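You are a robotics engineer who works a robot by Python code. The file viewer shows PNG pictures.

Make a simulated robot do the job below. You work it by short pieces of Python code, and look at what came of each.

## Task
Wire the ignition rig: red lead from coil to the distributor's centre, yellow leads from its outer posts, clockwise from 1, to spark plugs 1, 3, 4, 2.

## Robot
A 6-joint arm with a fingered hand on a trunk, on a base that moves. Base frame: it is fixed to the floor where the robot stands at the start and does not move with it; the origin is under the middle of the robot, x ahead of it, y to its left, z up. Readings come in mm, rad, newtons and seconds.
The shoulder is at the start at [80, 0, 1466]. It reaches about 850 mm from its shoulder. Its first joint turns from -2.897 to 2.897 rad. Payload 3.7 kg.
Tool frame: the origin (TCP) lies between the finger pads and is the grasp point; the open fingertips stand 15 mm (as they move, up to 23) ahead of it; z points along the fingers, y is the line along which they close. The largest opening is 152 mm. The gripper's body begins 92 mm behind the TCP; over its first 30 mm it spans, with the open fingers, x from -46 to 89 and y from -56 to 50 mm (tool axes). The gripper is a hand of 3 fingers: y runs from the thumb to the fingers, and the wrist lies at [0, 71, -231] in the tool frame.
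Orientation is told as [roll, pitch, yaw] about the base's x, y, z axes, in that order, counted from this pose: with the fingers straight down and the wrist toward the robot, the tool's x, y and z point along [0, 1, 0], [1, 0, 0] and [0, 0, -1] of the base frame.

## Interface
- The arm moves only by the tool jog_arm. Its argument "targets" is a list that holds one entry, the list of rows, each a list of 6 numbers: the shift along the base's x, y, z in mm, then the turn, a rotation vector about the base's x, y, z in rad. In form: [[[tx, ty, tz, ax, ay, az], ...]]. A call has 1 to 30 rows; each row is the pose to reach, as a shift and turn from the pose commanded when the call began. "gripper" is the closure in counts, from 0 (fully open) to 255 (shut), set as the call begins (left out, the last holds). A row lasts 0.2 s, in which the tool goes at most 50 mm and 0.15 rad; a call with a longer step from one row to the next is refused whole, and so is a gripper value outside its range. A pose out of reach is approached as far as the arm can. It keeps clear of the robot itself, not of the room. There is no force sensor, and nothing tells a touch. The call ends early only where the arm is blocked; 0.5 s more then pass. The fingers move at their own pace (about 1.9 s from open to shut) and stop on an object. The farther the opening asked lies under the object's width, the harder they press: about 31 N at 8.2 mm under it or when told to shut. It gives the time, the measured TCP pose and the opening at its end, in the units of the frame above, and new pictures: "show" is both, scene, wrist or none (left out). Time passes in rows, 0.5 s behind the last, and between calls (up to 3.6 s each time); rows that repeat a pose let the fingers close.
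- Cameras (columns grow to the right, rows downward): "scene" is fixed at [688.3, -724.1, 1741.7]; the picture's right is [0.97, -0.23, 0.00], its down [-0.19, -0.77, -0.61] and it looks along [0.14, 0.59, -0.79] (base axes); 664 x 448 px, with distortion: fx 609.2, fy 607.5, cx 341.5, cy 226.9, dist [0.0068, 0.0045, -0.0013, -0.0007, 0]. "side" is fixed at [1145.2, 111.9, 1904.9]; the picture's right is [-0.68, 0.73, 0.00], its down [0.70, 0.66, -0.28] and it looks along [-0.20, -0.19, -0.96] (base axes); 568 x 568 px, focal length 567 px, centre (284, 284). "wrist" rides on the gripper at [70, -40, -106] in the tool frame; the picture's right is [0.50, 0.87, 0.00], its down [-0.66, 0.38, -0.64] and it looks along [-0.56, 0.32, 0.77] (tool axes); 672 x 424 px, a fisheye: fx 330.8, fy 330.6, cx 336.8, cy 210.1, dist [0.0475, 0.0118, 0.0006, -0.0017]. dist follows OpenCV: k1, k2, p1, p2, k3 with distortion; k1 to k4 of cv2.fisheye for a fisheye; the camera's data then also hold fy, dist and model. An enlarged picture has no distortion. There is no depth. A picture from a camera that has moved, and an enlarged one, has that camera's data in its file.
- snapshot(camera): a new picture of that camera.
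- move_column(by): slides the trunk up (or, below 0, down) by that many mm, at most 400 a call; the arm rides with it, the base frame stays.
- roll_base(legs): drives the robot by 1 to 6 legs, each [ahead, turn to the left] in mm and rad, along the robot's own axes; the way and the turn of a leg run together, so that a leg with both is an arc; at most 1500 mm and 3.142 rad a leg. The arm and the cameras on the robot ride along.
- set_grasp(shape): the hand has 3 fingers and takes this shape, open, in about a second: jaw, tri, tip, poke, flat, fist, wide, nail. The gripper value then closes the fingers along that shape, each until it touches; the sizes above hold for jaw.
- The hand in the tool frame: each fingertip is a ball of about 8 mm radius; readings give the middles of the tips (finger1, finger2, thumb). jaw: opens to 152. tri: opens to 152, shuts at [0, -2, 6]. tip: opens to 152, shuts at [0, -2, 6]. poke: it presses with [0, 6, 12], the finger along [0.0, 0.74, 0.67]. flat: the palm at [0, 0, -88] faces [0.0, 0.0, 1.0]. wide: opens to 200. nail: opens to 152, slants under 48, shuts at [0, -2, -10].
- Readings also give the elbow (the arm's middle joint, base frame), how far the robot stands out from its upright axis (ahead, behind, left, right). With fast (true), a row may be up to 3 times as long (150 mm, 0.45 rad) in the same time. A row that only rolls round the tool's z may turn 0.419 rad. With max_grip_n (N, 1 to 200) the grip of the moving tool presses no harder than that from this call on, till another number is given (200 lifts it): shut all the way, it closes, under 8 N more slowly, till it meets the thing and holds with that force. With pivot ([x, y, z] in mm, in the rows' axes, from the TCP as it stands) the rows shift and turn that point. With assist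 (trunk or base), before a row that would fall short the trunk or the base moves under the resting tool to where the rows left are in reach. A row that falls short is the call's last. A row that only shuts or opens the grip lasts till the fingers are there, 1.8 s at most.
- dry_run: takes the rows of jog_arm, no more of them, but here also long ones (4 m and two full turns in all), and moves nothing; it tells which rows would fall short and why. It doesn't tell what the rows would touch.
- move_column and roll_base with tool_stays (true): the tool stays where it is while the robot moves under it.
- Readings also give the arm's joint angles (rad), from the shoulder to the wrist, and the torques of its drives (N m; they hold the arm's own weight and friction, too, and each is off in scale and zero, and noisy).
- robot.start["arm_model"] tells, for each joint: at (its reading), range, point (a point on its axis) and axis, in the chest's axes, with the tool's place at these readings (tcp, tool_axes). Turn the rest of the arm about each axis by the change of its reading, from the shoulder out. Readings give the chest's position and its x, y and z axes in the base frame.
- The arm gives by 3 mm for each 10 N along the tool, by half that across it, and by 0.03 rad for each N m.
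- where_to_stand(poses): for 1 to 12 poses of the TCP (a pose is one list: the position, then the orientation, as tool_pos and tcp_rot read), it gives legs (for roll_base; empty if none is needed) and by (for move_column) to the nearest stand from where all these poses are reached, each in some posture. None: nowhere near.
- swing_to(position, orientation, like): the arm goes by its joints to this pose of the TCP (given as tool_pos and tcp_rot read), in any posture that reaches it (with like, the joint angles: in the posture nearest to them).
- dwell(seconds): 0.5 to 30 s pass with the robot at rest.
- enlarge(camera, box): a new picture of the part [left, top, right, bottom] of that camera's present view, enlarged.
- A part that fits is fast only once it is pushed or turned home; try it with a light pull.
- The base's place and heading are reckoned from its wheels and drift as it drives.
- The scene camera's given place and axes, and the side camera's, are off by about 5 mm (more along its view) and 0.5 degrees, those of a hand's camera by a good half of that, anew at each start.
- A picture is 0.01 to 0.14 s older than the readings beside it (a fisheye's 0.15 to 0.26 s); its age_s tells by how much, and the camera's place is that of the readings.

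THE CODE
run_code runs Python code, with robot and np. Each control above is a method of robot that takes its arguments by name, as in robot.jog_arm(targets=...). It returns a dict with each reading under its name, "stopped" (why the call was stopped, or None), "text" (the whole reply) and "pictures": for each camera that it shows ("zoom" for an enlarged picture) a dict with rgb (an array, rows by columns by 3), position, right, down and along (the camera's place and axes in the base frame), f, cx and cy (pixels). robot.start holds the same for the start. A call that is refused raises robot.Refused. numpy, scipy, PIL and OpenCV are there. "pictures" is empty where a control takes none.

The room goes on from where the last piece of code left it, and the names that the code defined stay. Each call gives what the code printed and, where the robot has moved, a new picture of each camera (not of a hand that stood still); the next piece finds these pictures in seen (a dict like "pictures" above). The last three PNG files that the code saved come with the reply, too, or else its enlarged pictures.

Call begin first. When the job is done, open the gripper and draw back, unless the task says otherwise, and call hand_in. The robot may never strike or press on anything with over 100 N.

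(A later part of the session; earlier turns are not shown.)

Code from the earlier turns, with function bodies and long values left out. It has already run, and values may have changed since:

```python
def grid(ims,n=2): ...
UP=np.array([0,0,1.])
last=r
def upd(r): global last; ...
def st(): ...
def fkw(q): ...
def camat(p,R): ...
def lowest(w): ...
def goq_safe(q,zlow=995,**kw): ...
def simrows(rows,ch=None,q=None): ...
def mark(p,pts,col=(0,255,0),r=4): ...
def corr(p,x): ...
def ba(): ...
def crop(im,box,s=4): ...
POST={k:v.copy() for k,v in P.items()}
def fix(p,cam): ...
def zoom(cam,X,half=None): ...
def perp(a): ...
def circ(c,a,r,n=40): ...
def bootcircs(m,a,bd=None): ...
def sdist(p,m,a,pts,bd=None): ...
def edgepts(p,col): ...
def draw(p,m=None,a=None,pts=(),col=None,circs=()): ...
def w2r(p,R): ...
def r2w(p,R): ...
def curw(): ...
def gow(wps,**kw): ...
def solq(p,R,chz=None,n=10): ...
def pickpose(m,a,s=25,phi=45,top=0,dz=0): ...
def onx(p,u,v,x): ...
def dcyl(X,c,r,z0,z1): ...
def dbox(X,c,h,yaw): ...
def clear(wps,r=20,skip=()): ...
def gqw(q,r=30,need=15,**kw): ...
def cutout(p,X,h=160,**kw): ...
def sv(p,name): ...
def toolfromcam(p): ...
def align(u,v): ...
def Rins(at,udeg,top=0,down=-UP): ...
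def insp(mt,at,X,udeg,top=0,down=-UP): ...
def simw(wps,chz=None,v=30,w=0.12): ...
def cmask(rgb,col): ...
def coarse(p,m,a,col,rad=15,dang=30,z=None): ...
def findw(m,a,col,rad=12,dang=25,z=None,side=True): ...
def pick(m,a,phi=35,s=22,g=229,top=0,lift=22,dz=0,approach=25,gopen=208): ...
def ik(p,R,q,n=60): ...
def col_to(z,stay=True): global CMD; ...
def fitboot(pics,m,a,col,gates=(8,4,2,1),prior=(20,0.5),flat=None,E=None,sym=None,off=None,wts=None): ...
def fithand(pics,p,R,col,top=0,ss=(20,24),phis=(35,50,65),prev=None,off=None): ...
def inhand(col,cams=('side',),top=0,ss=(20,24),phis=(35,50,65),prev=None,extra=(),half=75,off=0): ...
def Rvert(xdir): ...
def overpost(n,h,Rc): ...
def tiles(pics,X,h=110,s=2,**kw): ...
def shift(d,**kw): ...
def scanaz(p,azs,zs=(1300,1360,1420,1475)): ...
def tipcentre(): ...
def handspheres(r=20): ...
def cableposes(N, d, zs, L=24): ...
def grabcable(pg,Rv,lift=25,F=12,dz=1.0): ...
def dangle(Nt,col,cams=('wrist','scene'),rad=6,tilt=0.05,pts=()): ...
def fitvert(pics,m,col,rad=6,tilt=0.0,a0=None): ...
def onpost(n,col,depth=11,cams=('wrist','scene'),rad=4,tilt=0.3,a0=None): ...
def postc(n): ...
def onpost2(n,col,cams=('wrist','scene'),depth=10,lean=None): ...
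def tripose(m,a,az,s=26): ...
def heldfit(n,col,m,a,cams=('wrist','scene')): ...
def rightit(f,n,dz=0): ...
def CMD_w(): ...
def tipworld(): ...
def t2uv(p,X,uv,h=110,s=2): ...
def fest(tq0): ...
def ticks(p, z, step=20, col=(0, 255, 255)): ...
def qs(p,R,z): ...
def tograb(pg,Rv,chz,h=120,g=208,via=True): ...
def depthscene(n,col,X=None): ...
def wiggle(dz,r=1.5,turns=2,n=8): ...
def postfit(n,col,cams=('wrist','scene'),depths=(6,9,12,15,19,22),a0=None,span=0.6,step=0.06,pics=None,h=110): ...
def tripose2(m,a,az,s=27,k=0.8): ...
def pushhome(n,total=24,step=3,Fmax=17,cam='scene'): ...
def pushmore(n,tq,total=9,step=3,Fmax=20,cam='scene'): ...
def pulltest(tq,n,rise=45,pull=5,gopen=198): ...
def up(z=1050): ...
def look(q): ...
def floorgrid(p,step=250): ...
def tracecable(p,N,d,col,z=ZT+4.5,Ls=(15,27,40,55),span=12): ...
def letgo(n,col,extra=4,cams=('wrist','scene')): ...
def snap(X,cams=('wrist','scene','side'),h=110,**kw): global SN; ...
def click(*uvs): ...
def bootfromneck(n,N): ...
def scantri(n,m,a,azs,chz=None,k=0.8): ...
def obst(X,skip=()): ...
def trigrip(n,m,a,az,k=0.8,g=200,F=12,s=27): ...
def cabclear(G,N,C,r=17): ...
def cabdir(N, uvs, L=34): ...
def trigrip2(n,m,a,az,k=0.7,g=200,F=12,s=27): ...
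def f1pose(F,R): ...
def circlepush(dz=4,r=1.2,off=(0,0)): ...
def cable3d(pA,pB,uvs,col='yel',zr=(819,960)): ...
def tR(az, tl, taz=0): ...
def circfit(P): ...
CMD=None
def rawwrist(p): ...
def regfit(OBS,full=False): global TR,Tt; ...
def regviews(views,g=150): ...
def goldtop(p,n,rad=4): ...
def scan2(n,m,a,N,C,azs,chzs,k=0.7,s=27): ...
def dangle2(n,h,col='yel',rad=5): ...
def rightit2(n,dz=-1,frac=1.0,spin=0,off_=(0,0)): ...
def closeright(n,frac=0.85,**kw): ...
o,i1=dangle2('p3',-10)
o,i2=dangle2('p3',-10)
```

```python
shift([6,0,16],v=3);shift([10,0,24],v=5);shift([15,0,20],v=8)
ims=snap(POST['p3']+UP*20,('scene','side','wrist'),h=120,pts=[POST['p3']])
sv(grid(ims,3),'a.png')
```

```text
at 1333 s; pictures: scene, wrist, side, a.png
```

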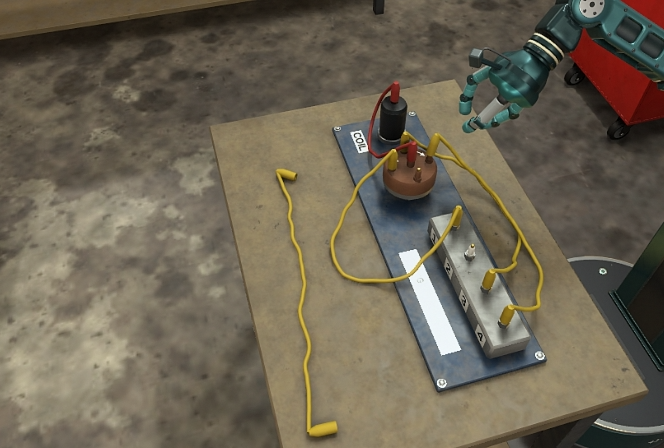

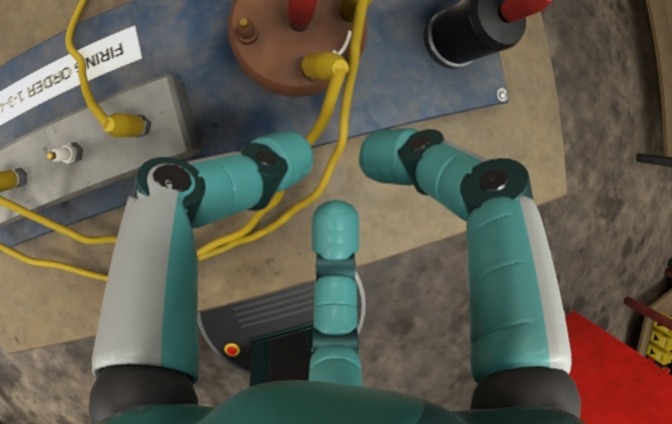

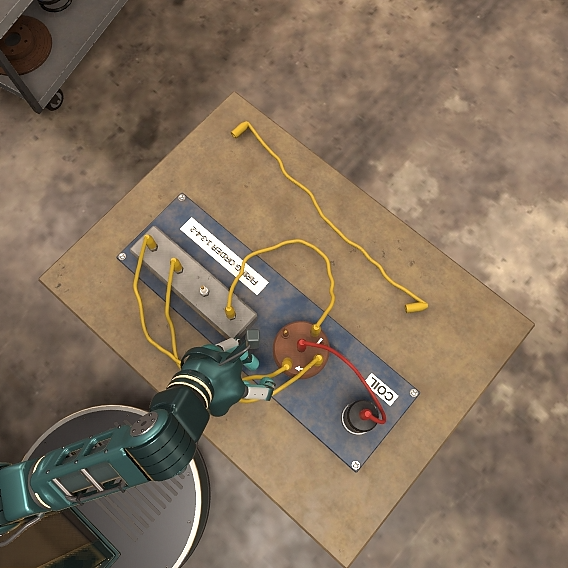

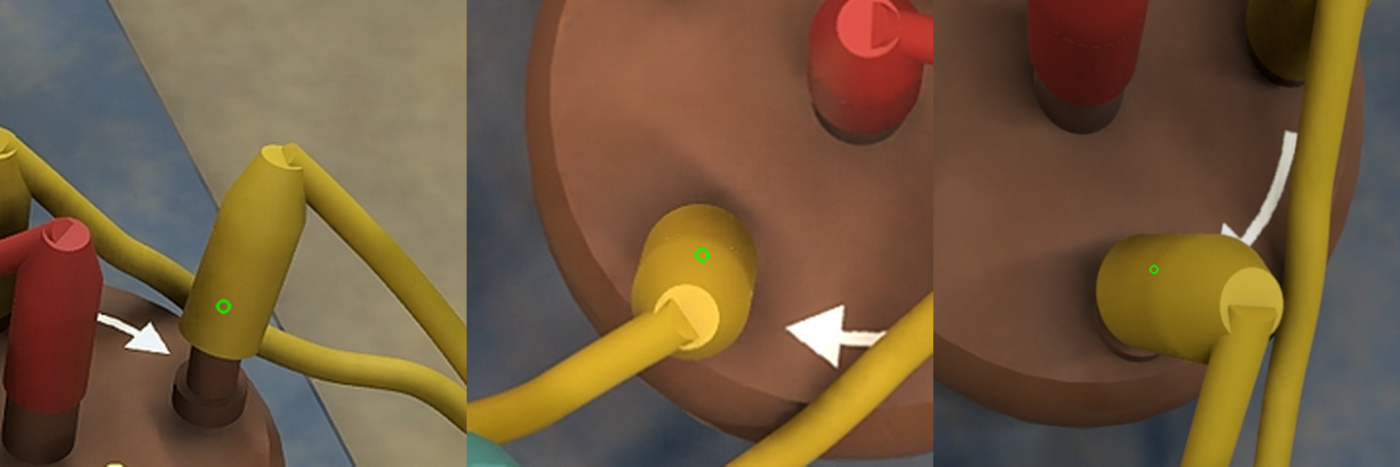

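```python
k_=1440/1400
n='p3'
r_=click((281*k_,156*k_),(686*k_,317*k_),None);print(r_)
r3=click((281*k_,156*k_),(686*k_,317*k_),(1251*k_,302*k_));print(r3)
N=r_[0] if isinstance(r_,tuple) else r_
m,a=bootfromneck(n,N);print(N-POST[n],m-POST[n],a)
C=cabdir(N,[(400*k_,270*k_),(550*k_,388*k_),None])
scan2(n,m,a,N,C,[120,135,150,165,180,260,275,290,20,35,50],[1465],k=0.8,s=29)
```

```text
(array([1054.789,   23.71 ,  960.222]), [0.2, 0.2])
(array([1055.243,   23.695,  959.783]), [0.7, 0.3, 0.9])
[11.179  7.756 31.458] [ 0.     0.    -7.748] [-0.269 -0.187 -0.945]
cable az 334.14700664838693 elev -43.70282647264964 cond 0.9098326769244889
120 cab -8.5 [(5.6, 'c'), (27.4, 'p2')] end [(-1.9, 'c')] [(1465, [(0.72, 1.93)], [(0.79, 2.08)])]
135 cab -12.7 [(11.5, 'c'), (21.7, 'p2')] end [(5.0, 'c')] [(1465, [(0.57, 1.68)], [(0.67, 1.81)])]
150 cab -9.4 [(16.3, 'p2'), (17.3, 'c')] end [(6.7, 'p2')] [(1465, [(0.43, 1.44)], [(0.58, 1.55)])]
165 cab -4.9 [(11.7, 'p2'), (17.5, 'c')] end [(3.7, 'p2')] [(1465, [(0.3, 1.2)], [(0.27, 1.22)])]
180 cab -0.7 [(10.8, 'p2'), (11.6, 'c')] end [(-0.1, 'c')] [(1465, [(0.21, 0.95)], [])]
260 cab -12.3 [(13.3, 'c'), (20.1, 'p2')] end [(7.3, 'c')] [(1465, [(0.07, -0.33)], [])]
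275 cab -7.9 [(14.4, 'p2'), (19.3, 'c')] end [(5.2, 'p2')] [(1465, [(0.07, -0.56)], [])]
290 cab -3.4 [(10.9, 'p2'), (15.5, 'c')] end [(3.8, 'p2')] [(1465, [(0.09, -0.79)], [])]
20 cab -12.3 [(13.3, 'c'), (20.1, 'p2')] end [(7.3, 'c')] [(1465, [], [(0.78, -2.02)])]
35 cab -7.9 [(14.4, 'p2'), (19.3, 'c')] end [(5.2, 'p2')] [(1465, [(0.56, -2.44)], [(0.69, -2.31)])]
50 cab -3.4 [(10.9, 'p2'), (15.5, 'c')] end [(3.8, 'p2')] [(1465, [(0.22, -2.78)], [(0.37, -2.63)])]
at 1333 s; pictures: none, as the robot has not moved
```

```python
scan2(n,m,a,N,C,[170,174,178],[1465],k=0.8,s=29)
ims=trigrip2(n,m,a,174,k=0.8,s=29,g=202)
sv(grid(ims,2),'a.png')
```

```text
170 cab -3.4 [(10.9, 'p2'), (15.5, 'c')] end [(3.8, 'p2')] [(1465, [(0.27, 1.12)], [])]
174 cab -2.3 [(10.7, 'p2'), (13.9, 'c')] end [(2.7, 'c')] [(1465, [(0.24, 1.05)], [])]
178 cab -1.2 [(10.7, 'p2'), (12.3, 'c')] end [(0.8, 'c')] [(1465, [(0.22, 0.98)], [])]
(True, 0.06828042875170404)
at [1.781 1.584 2.267]
at 1339 s; pictures: scene, wrist, side, a.png
```

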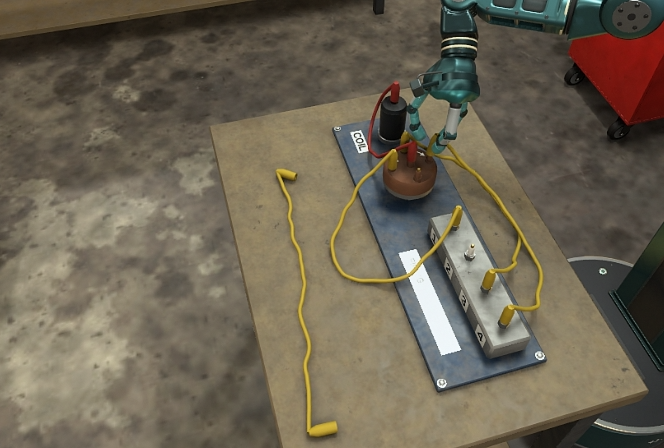

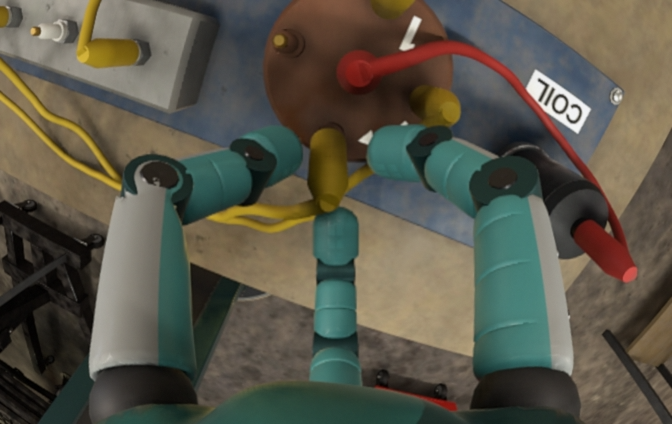

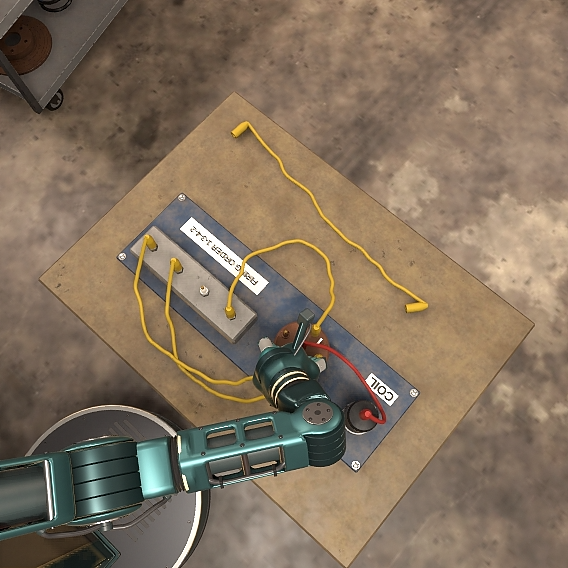

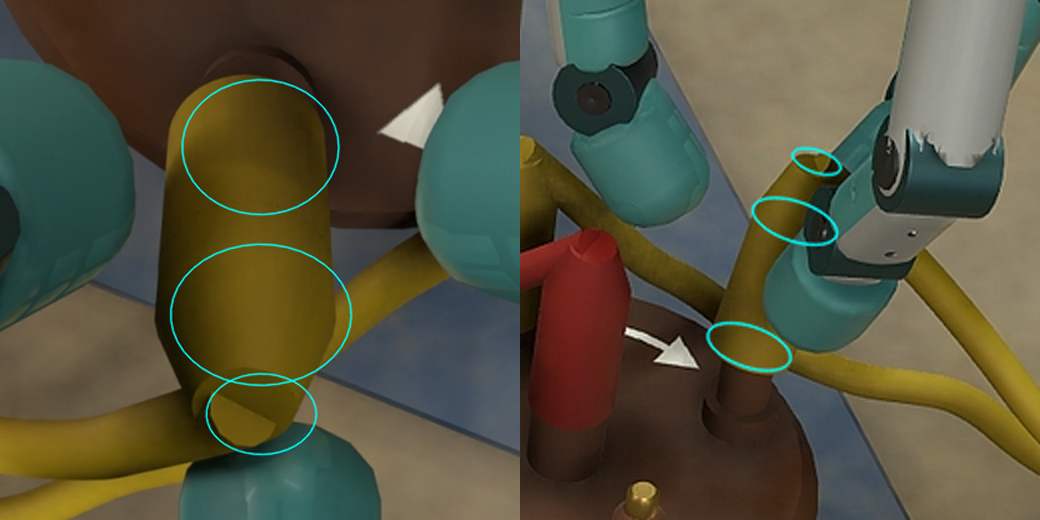

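```python
shift([-1.5,-2.8,-1.5],v=2)
print(curw()[0]-tripose2(m,a,174,s=29,k=0.8)[0]);st()
ims=snap(m-a*20,('wrist','scene'),h=130,m=m,a=a)
sv(grid(ims,2),'a.png')
```

```text
[-0.485 -1.786  0.167]
pos [1028.0, 63.9, 952.3] rot [0.205, 0.171, 1.411] gap 32.5 tips [[20.3, 11.7, 5.9], [-21.1, 12.1, 5.7], [0.1, -23.5, 6.3]]
  q [0.634, 0.653, 0.0, 0.852, 0.855, -1.766, 1.058] tq [-0.38, 11.2, -0.68, 4.75, 0.51, 0.08, 0.04] chest [1558.5, -146.8, 1465.1] base [1559.4, -146.2, 3.105] elbow [1292.3, 1.3, 1214.1]
at 1340 s; pictures: scene, wrist, side, a.png
```

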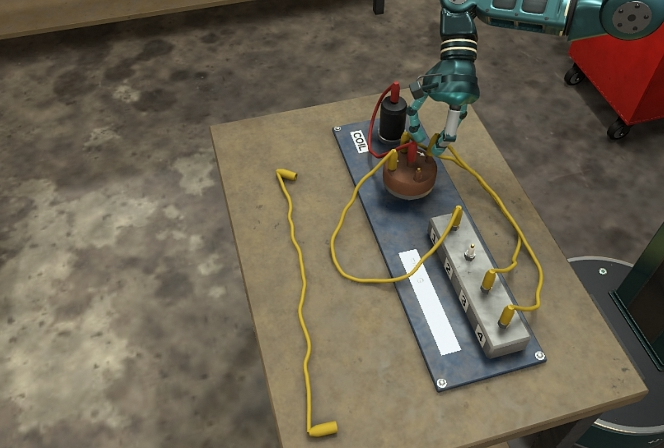

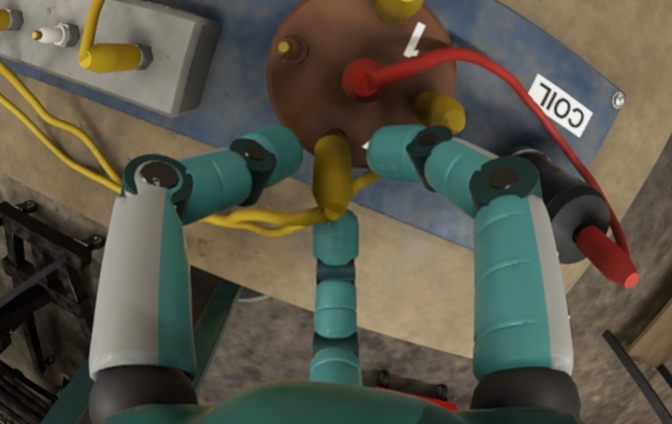

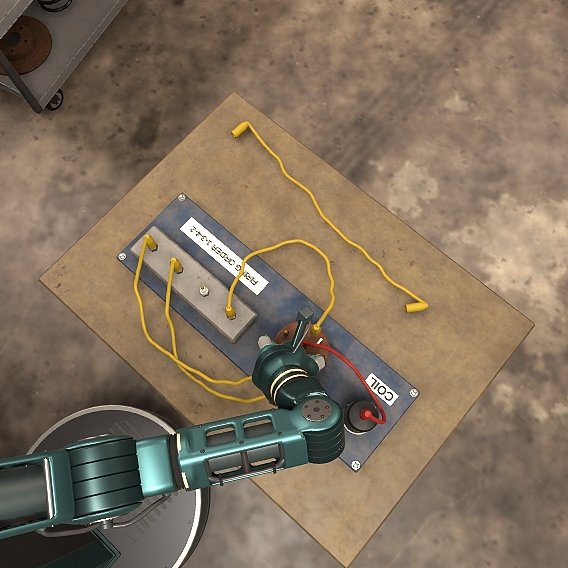

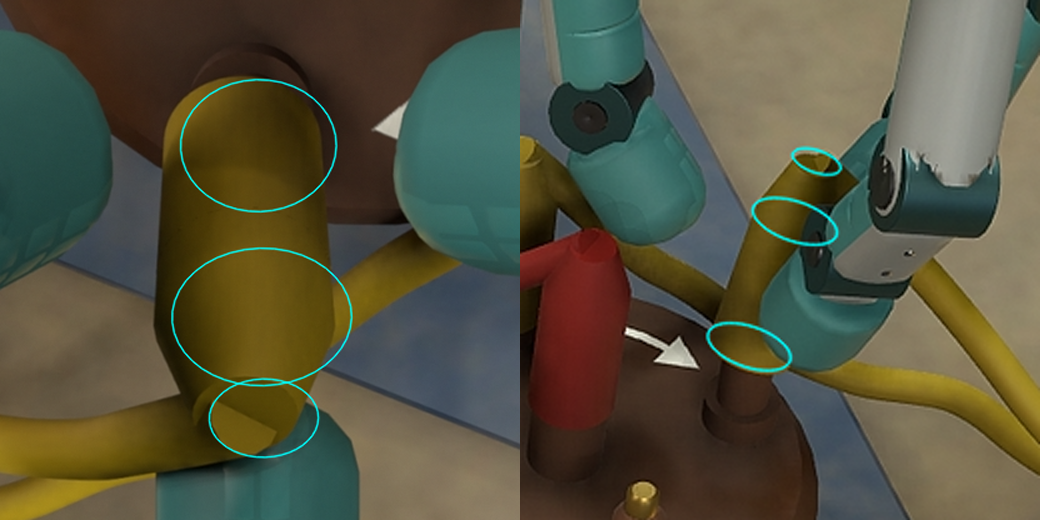

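```python
ims=closeright(n,frac=0.85,spin=-15,off_=(0,-1.5))
st();sv(grid(ims,2),'a.png')
```

```text
[[11.4, 6.9, 5.4], [-12.8, 7.9, 5.2], [0.8, -14.8, 5.0]] [-1.025 -0.469  0.   ] 14.446269066014587 [ 8.446  3.108 19.979]
tilt 21.5 end tool z [ 0.058 -0.015 -0.998] (True, 0.26146627465919137) [(2.1, 'p2'), (8.6, 'c'), (18.7, 'p4')]
(array([-1.046, -0.985,  0.   ]), np.float64(14.733918278044664)) [ 1.235  0.001 23.036]
pos [1020.3, 61.7, 955.5] rot [-0.057, -0.005, 1.131] gap 15.9 tips [[11.4, 6.9, 5.4], [-12.8, 7.9, 5.2], [-0.3, -15.7, 5.7]]
  q [0.517, 0.759, 0.0, 0.724, 0.681, -1.618, 1.464] tq [-0.16, 12.04, -0.38, 4.71, 0.36, 0.06, 0.06] chest [1558.6, -148.2, 1468.1] base [1559.4, -146.2, 3.105] elbow [1256.4, -7.7, 1244.7]
at 1346 s; pictures: scene, wrist, side, a.png
```

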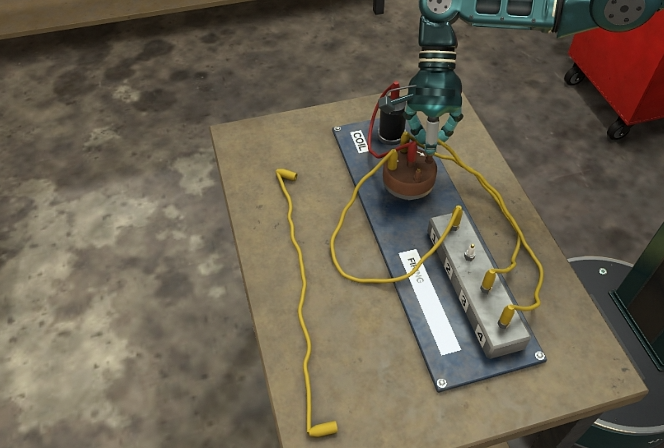

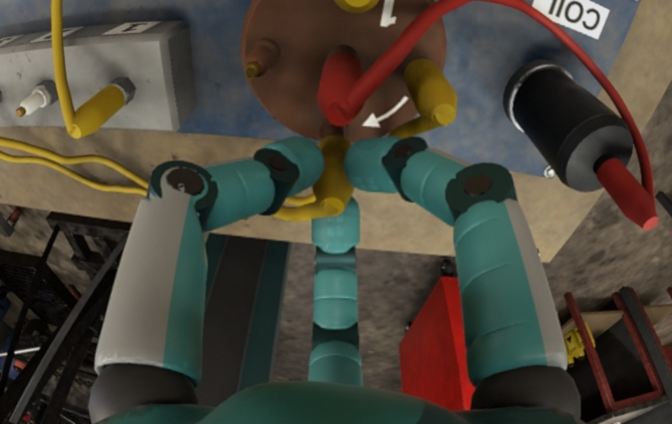

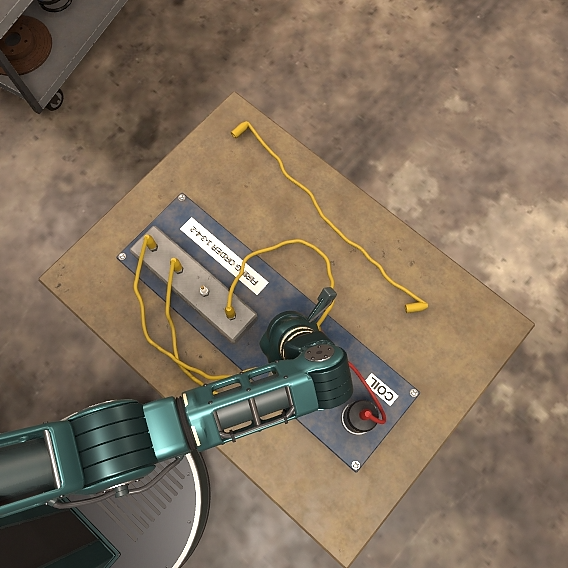

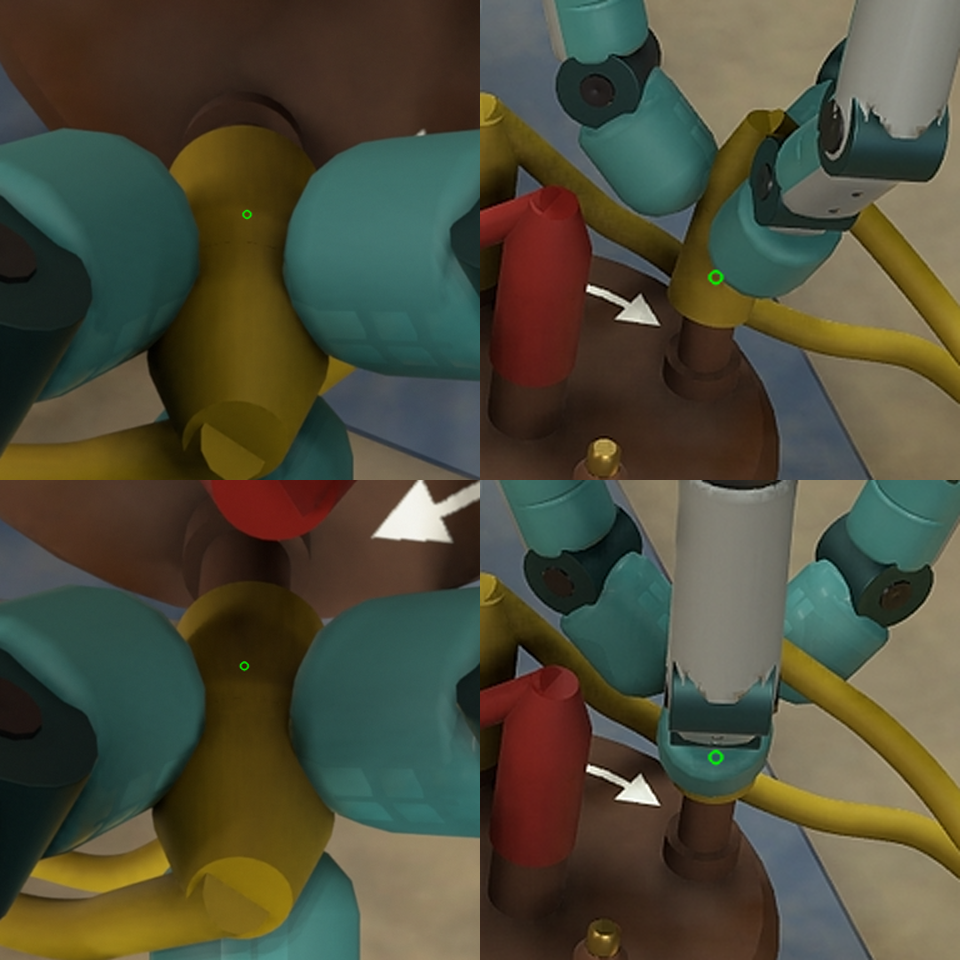

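```python
ims,tq=pushhome(n,total=9)
ims+=snap(POST[n]+UP*5,('wrist',),h=80,pts=[POST[n]])
sv(grid(ims,4),'a.png')
```

```text
cmd -5.5 act -2.9 F -0.1 off 1.4 r 14.6
cmd -8.5 act -5.8 F 2.7 off 1.8 r 13.6
cmd -11.5 act -7.9 F 3.2 off 1.8 r 13.6
at 1349 s; pictures: scene, wrist, side, a.png
```

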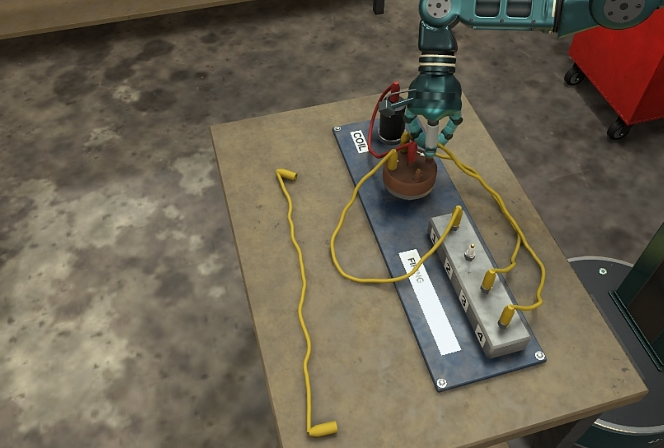

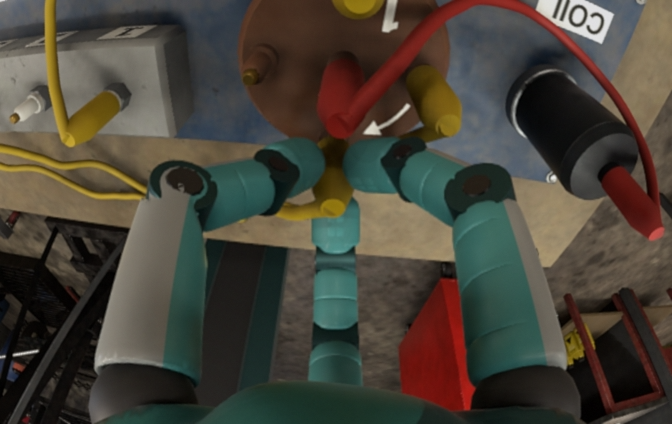

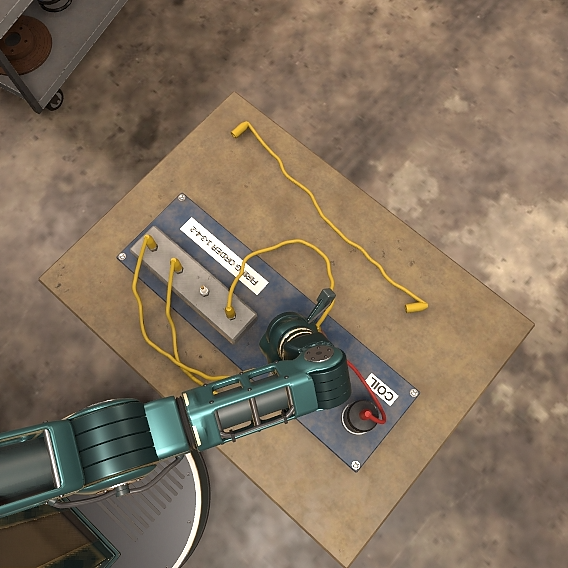

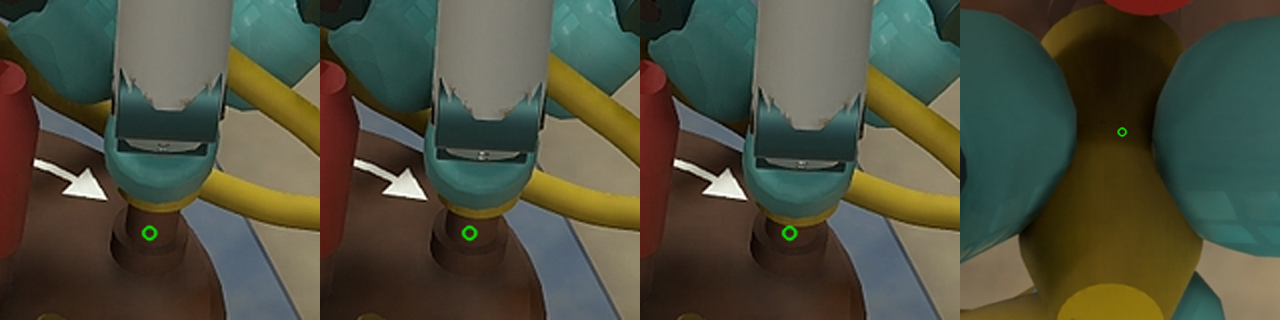

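```python
shift([0,0,0],gripper=240,max_grip_n=15,hold=3)
ims=pushmore(n,tq,total=18,Fmax=16)
sv(grid(ims,3),'a.png')
```

```text
cmd -6.2 act -1.9 F 2.7 off 1.8 r 13.6
cmd -9.2 act -1.4 F 4.3 off 2.0 r 13.5
cmd -12.2 act -3.0 F 7.8 off 2.0 r 13.5
cmd -15.2 act -5.0 F 9.8 off 2.0 r 13.5
cmd -18.2 act -8.6 F 8.1 off 2.0 r 13.5
Traceback (most recent call last):
  File "code220", line 2, in <module>
    ims=pushmore(n,tq,total=18,Fmax=16)
  File "code77", line 5, in pushmore
    shift([0,0,-step],v=1,hold=1)
    ~~~~~^^^^^^^^^^^^^^^^^^^^^^^^
  File "code42", line 5, in shift
    return go((p+TR.T@np.array(d,float),R),usecmd=True,**kw)
  File "code8", line 38, in go
    if not ok: raise Exception(f'row {m} of {len(rows)} not reachable, q={q}')
               ^^^^^^^^^^^^^^^^^^^^^^^^^^^^^^^^^^^^^^^^^^^^^^^^^^^^^^^^^^^^^^^
Exception: row 2 of 3 not reachable, q=[ 0.514  0.938  0.     0.215  0.696 -1.363  1.261]
at 1355 s; pictures: scene, wrist, side, 1582_zoom.png, 1584_zoom.png, 1586_zoom.png
```

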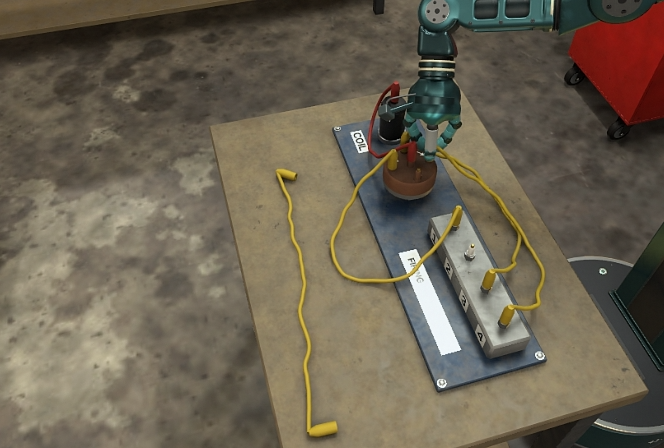

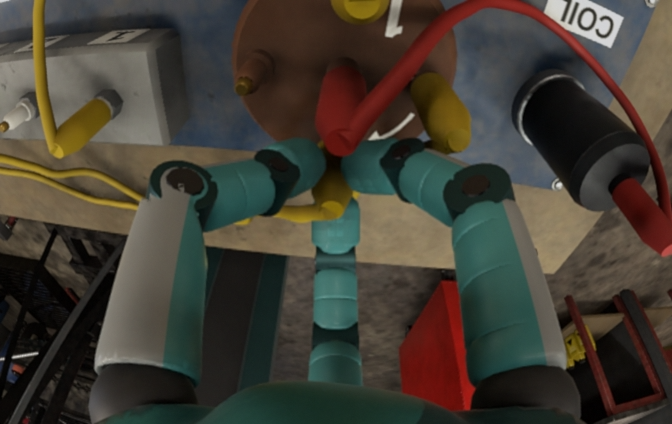

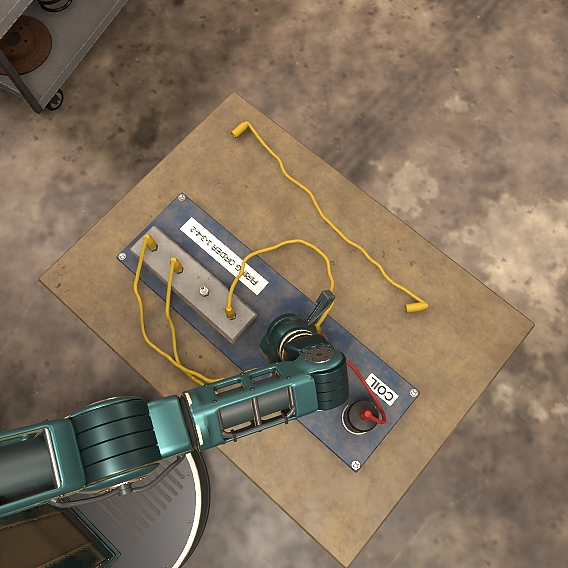

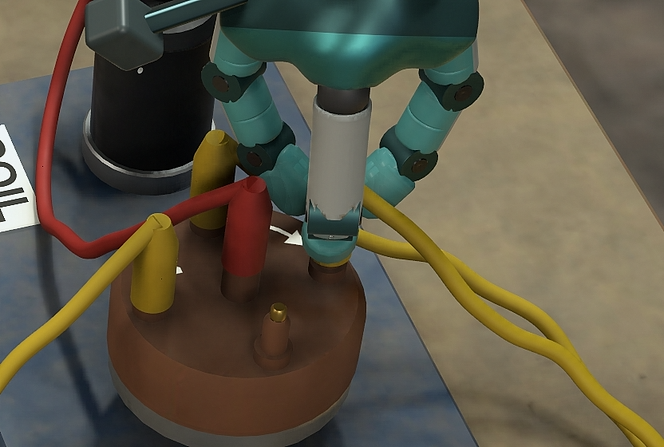

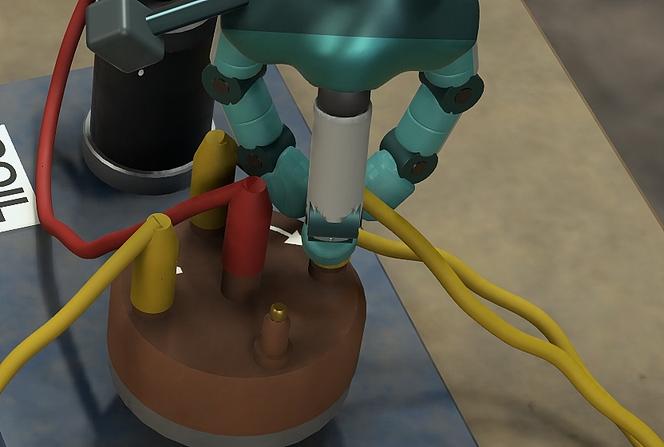

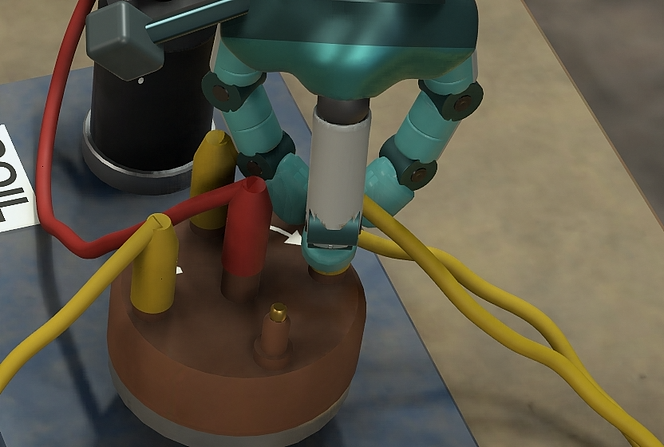

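```python
st()
pulltest(tq,n,gopen=205,rise=52)
shift([45,-10,25],v=12)
d,dx,im=depthscene(n,'yel');print('depth',d,dx)
sv(grid([im,depthscene('p2','yel')[2],depthscene('p1','yel')[2]],3),'a.png')
```

```text
pos [1019.2, 59.1, 938.6] rot [-0.053, -0.006, 1.129] gap 16.5 tips [[9.9, 6.0, 4.0], [-12.7, 7.4, 5.1], [-0.2, -14.1, 5.0]]
  q [0.517, 0.805, 0.0, 0.557, 0.682, -1.522, 1.388] tq [0.22, 8.49, -0.54, 2.0, -0.6, 0.78, -0.1] chest [1561.3, -148.6, 1467.8] base [1559.4, -146.2, 3.105] elbow [1245.9, -0.3, 1255.7]
neutral F -3.7 pull F -10.2 rose 2.5
depth 20.5 0
at 1364 s; pictures: scene, wrist, side, a.png
```

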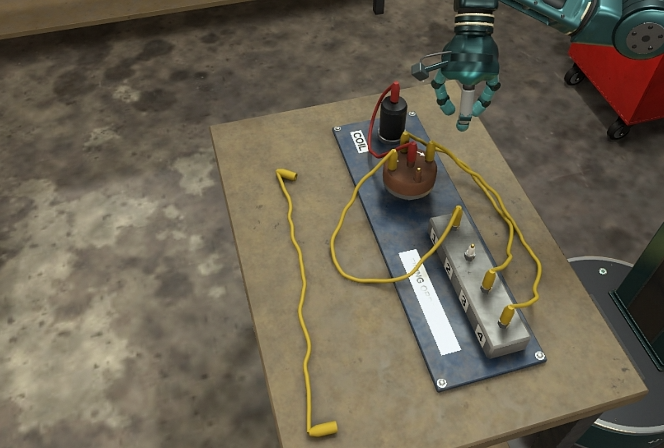

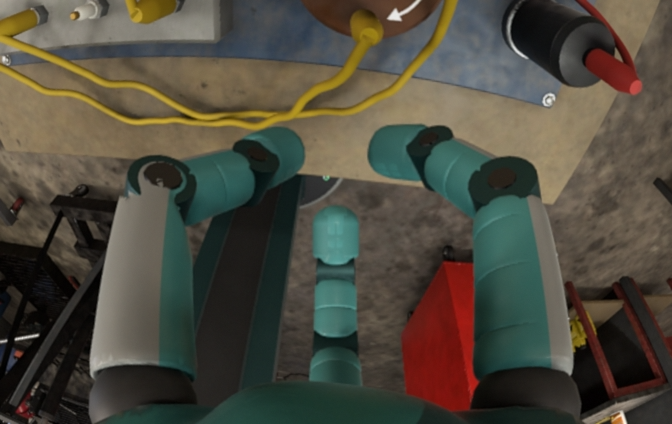

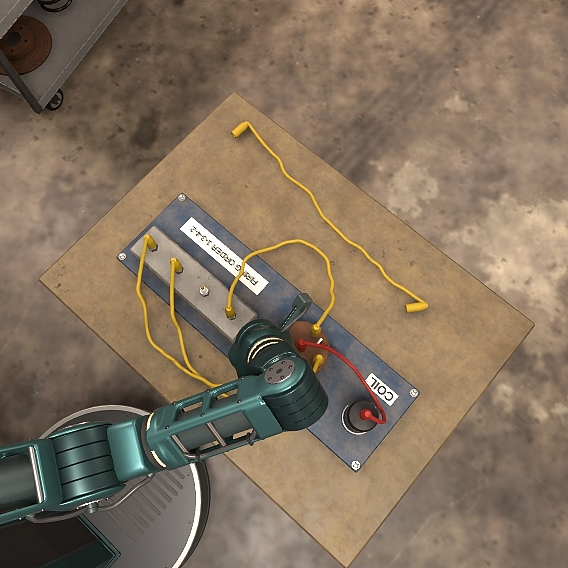

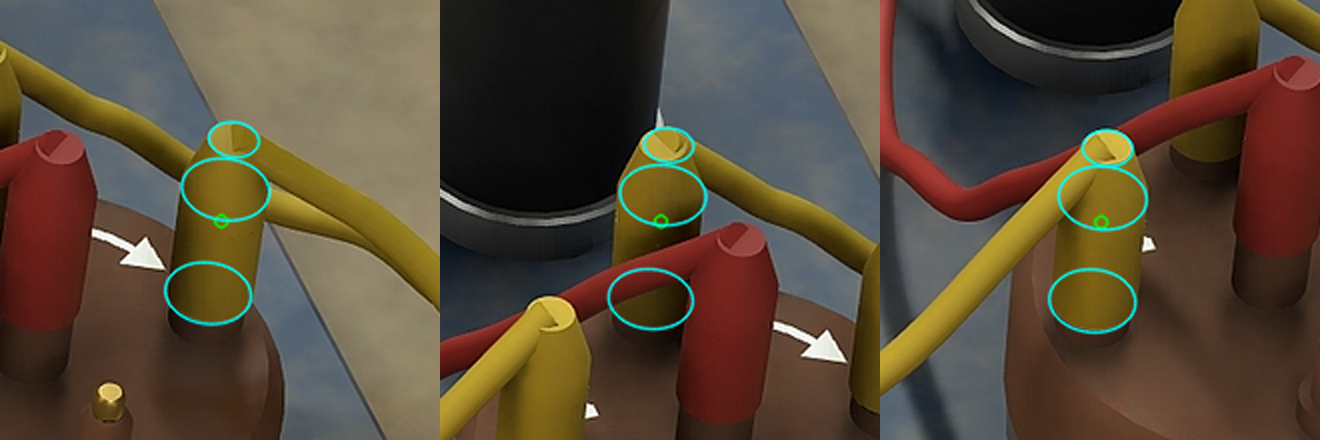

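```python
for nn in ['coil','c','p1','p2','p3','s1','s3','s4']:
    print(nn,depthscene(nn,'red' if nn in('coil','c') else 'yel')[:2])
m=POST[n]-UP*20.5;a=-UP
ims=snap(POST[n]+UP*5,('scene','wrist'),h=120,m=m,a=a)
for az in (150,157,164):
    G=tripose2(m,a,az,s=29,k=1)
    print(az,clear([G],20,skip=(n,)),[(z,qs(G[0]-UP*18,G[1],z),qs(G[0]+UP*50,G[1],z)) for z in (1465,1440,1420,1400)])
sv(grid(ims,2),'a.png')
```

```text
coil (np.float64(21.5), 0)
c (np.float64(21.5), 0)
p1 (np.float64(22.5), 0)
p2 (np.float64(22.0), 0)
p3 (np.float64(20.0), 0)
s1 (np.float64(22.5), 0)
s3 (np.float64(21.0), 0)
s4 (np.float64(21.0), 0)
150 [(5.7, 'p2'), (12.3, 'c'), (15.7, 'p4')] [(1465, [(0.54, 1.52)], [(0.32, 1.71)]), (1440, [(0.45, 1.6)], [(0.26, 1.77)]), (1420, [(0.39, 1.65)], [(0.21, 1.81)]), (1400, [(0.33, 1.7)], [(0.16, 1.85)])]
157 [(3.5, 'p2'), (11.3, 'c'), (17.0, 'p4')] [(1465, [(0.5, 1.4)], [(0.27, 1.6)]), (1440, [(0.4, 1.48)], [(0.2, 1.66)]), (1420, [(0.34, 1.54)], [(0.15, 1.7)]), (1400, [(0.28, 1.59)], [(0.1, 1.75)])]
164 [(2.4, 'p2'), (8.1, 'c'), (18.9, 'p4')] [(1465, [(0.48, 1.27)], [(0.22, 1.48)]), (1440, [(0.36, 1.36)], [(0.15, 1.54)]), (1420, [(0.29, 1.42)], [(0.09, 1.59)]), (1400, [(0.23, 1.47)], [(0.05, 1.64)])]
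at 1364 s; pictures: a.png
```

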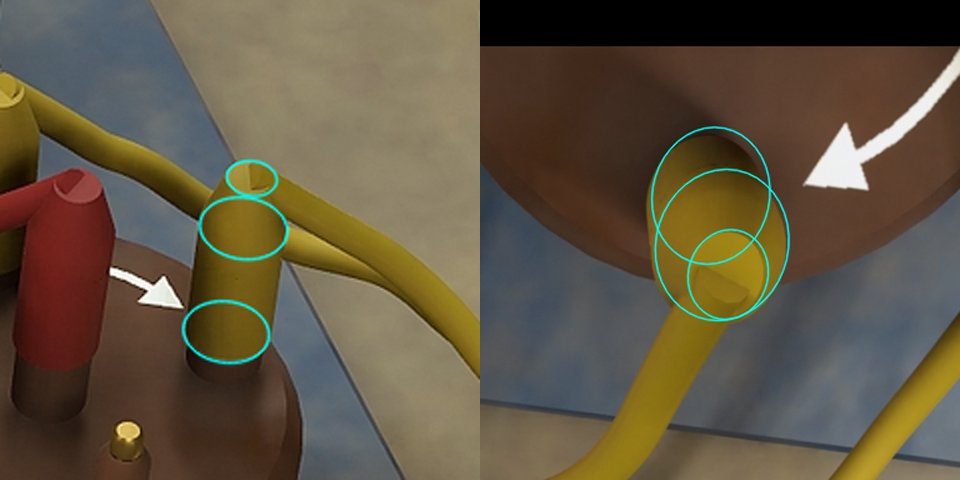

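```python
col_to(1442)
m=POST[n]-UP*20.5+np.array([0,-0.8,0]);a=-UP
ims=trigrip2(n,m,a,157,k=1,s=30,g=207)
st();sv(grid(ims,2),'a.png')
```

```text
(True, 0.06647084135038428)
at [ 0.703  0.056 -0.89 ]
pos [1020.4, 59.6, 941.2] rot [0.002, 0.0, 1.096] gap 27.9 tips [[18.5, 11.1, 6.6], [-19.6, 11.2, 5.7], [-0.1, -22.8, 5.8]]
  q [0.522, 0.674, 0.0, 0.93, 0.698, -1.649, 1.524] tq [0.02, 10.75, -0.49, 4.63, 0.25, 0.24, 0.1] chest [1558.7, -146.6, 1444.2] base [1559.4, -146.2, 3.105] elbow [1275.8, -16.4, 1197.0]
at 1371 s; pictures: scene, wrist, side, a.png
```

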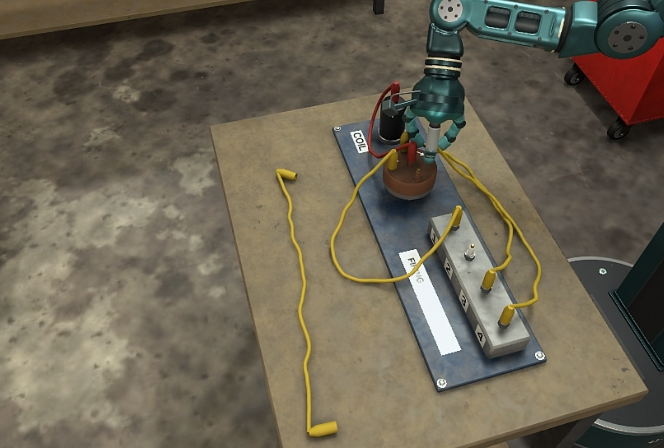

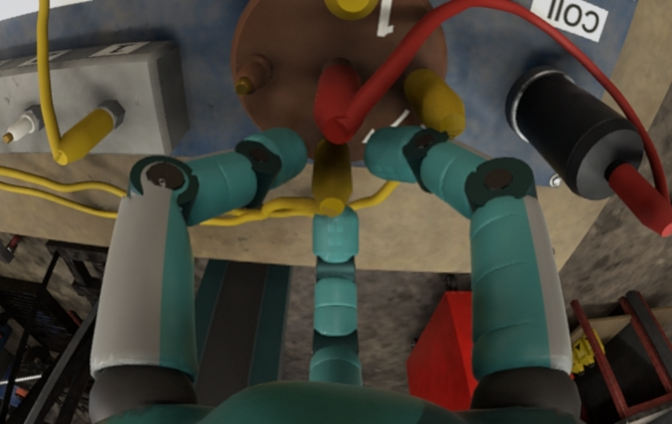

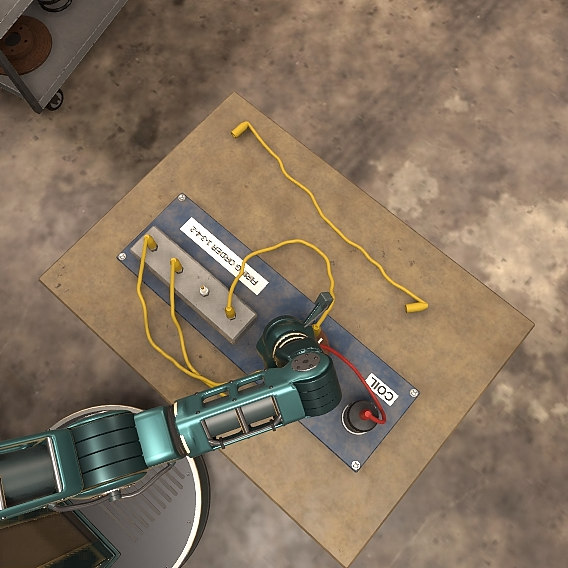

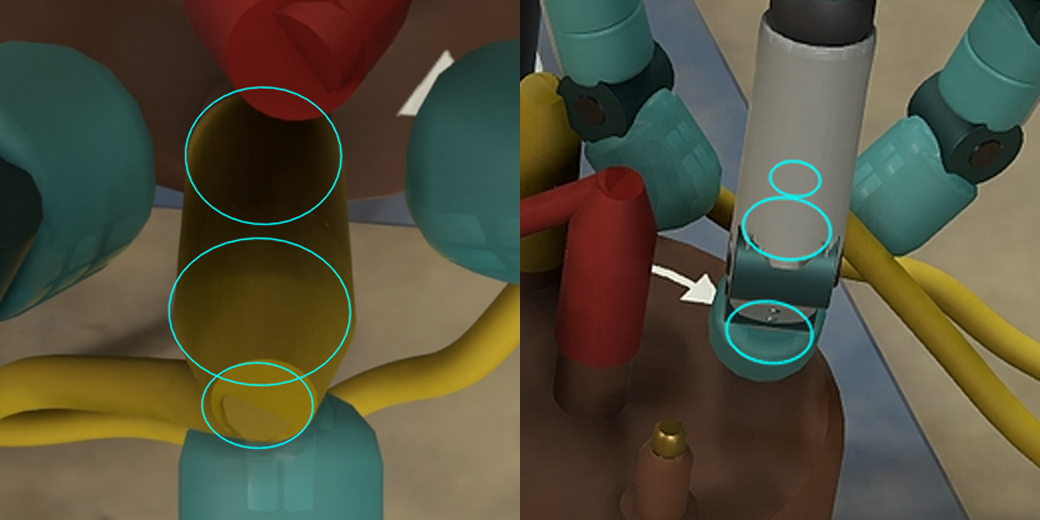

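```python
tq=np.array(last['joint torques'])
shift([0,0,0],gripper=240,max_grip_n=15,hold=5);print(tipcentre(),tipworld()[0]-POST[n],fest(tq))
tq=np.array(last['joint torques'])
ims=pushmore(n,tq,total=15,Fmax=14)
sv(grid(ims,3),'a.png')
```

```text
(array([-1.4  ,  0.059,  0.   ]), np.float64(13.929929167524989)) [ 3.027 -1.373  6.944] -4.471168168517296
cmd -0.9 act -0.4 F 3.6 off 1.4 r 13.9
cmd -3.9 act -0.3 F 6.7 off 1.4 r 13.9
cmd -6.9 act -1.4 F 9.1 off 1.4 r 13.9
cmd -9.9 act -3.3 F 10.3 off 1.4 r 13.9
cmd -12.9 act -3.5 F 12.4 off 2.0 r 13.7
at 1377 s; pictures: scene, wrist, side, a.png
```

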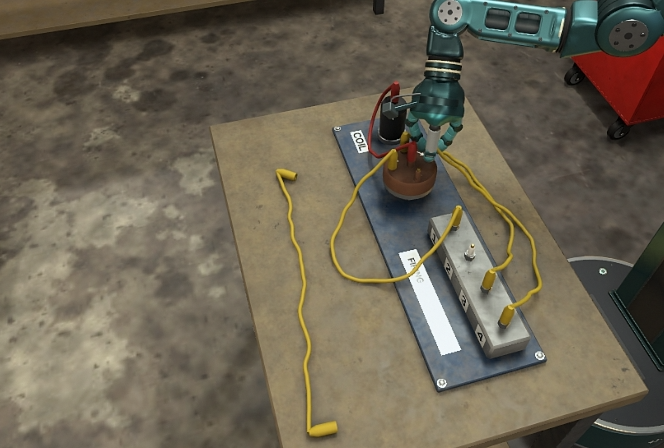

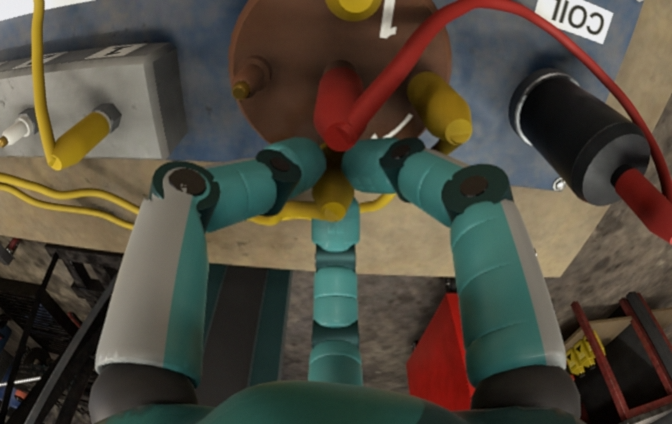

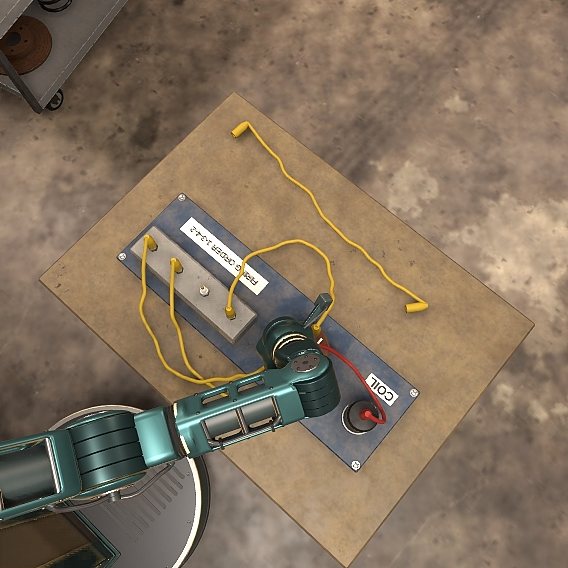

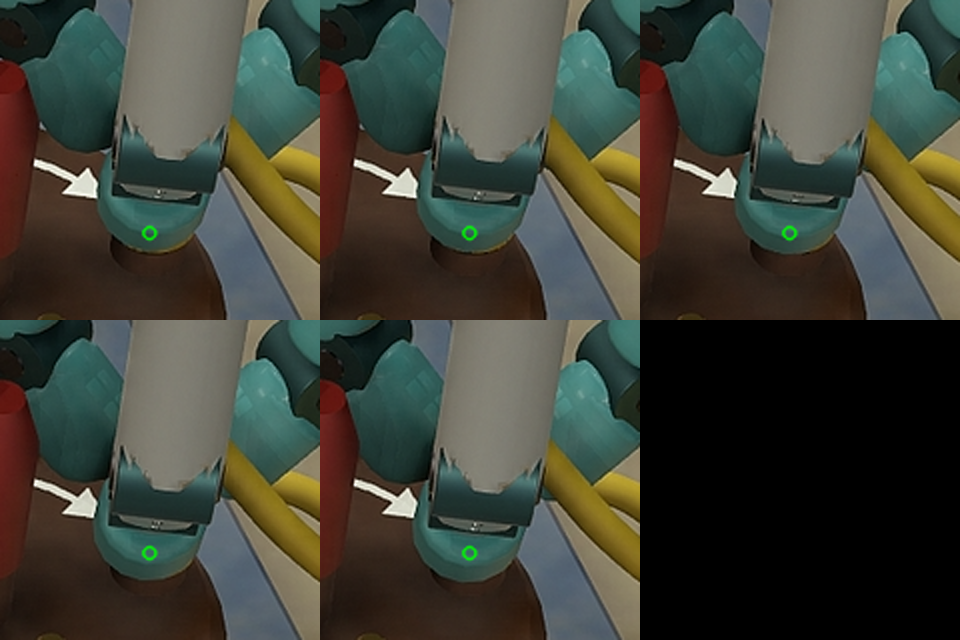

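```python
ims=pushmore(n,tq,total=3,Fmax=16)
z=last['tool_pos'][2];shift([0,0,z-1-CMD[0][2]],v=2,hold=1);print(fest(tq))
shift([0,0,0],gripper=207,hold=4);shift([0,0,52],v=6);shift([45,-10,25],v=12)
d,dx,im=depthscene(n,'yel');print('depth',d,dx)
sv(grid([im,depthscene('p2','yel')[2],depthscene('p1','yel')[2]],3),'a.png')
```

```text
cmd -12.4 act -1.7 F 13.9 off 2.6 r 13.8
4.870182397875743
depth 22.5 0
at 1386 s; pictures: scene, wrist, side, a.png
```

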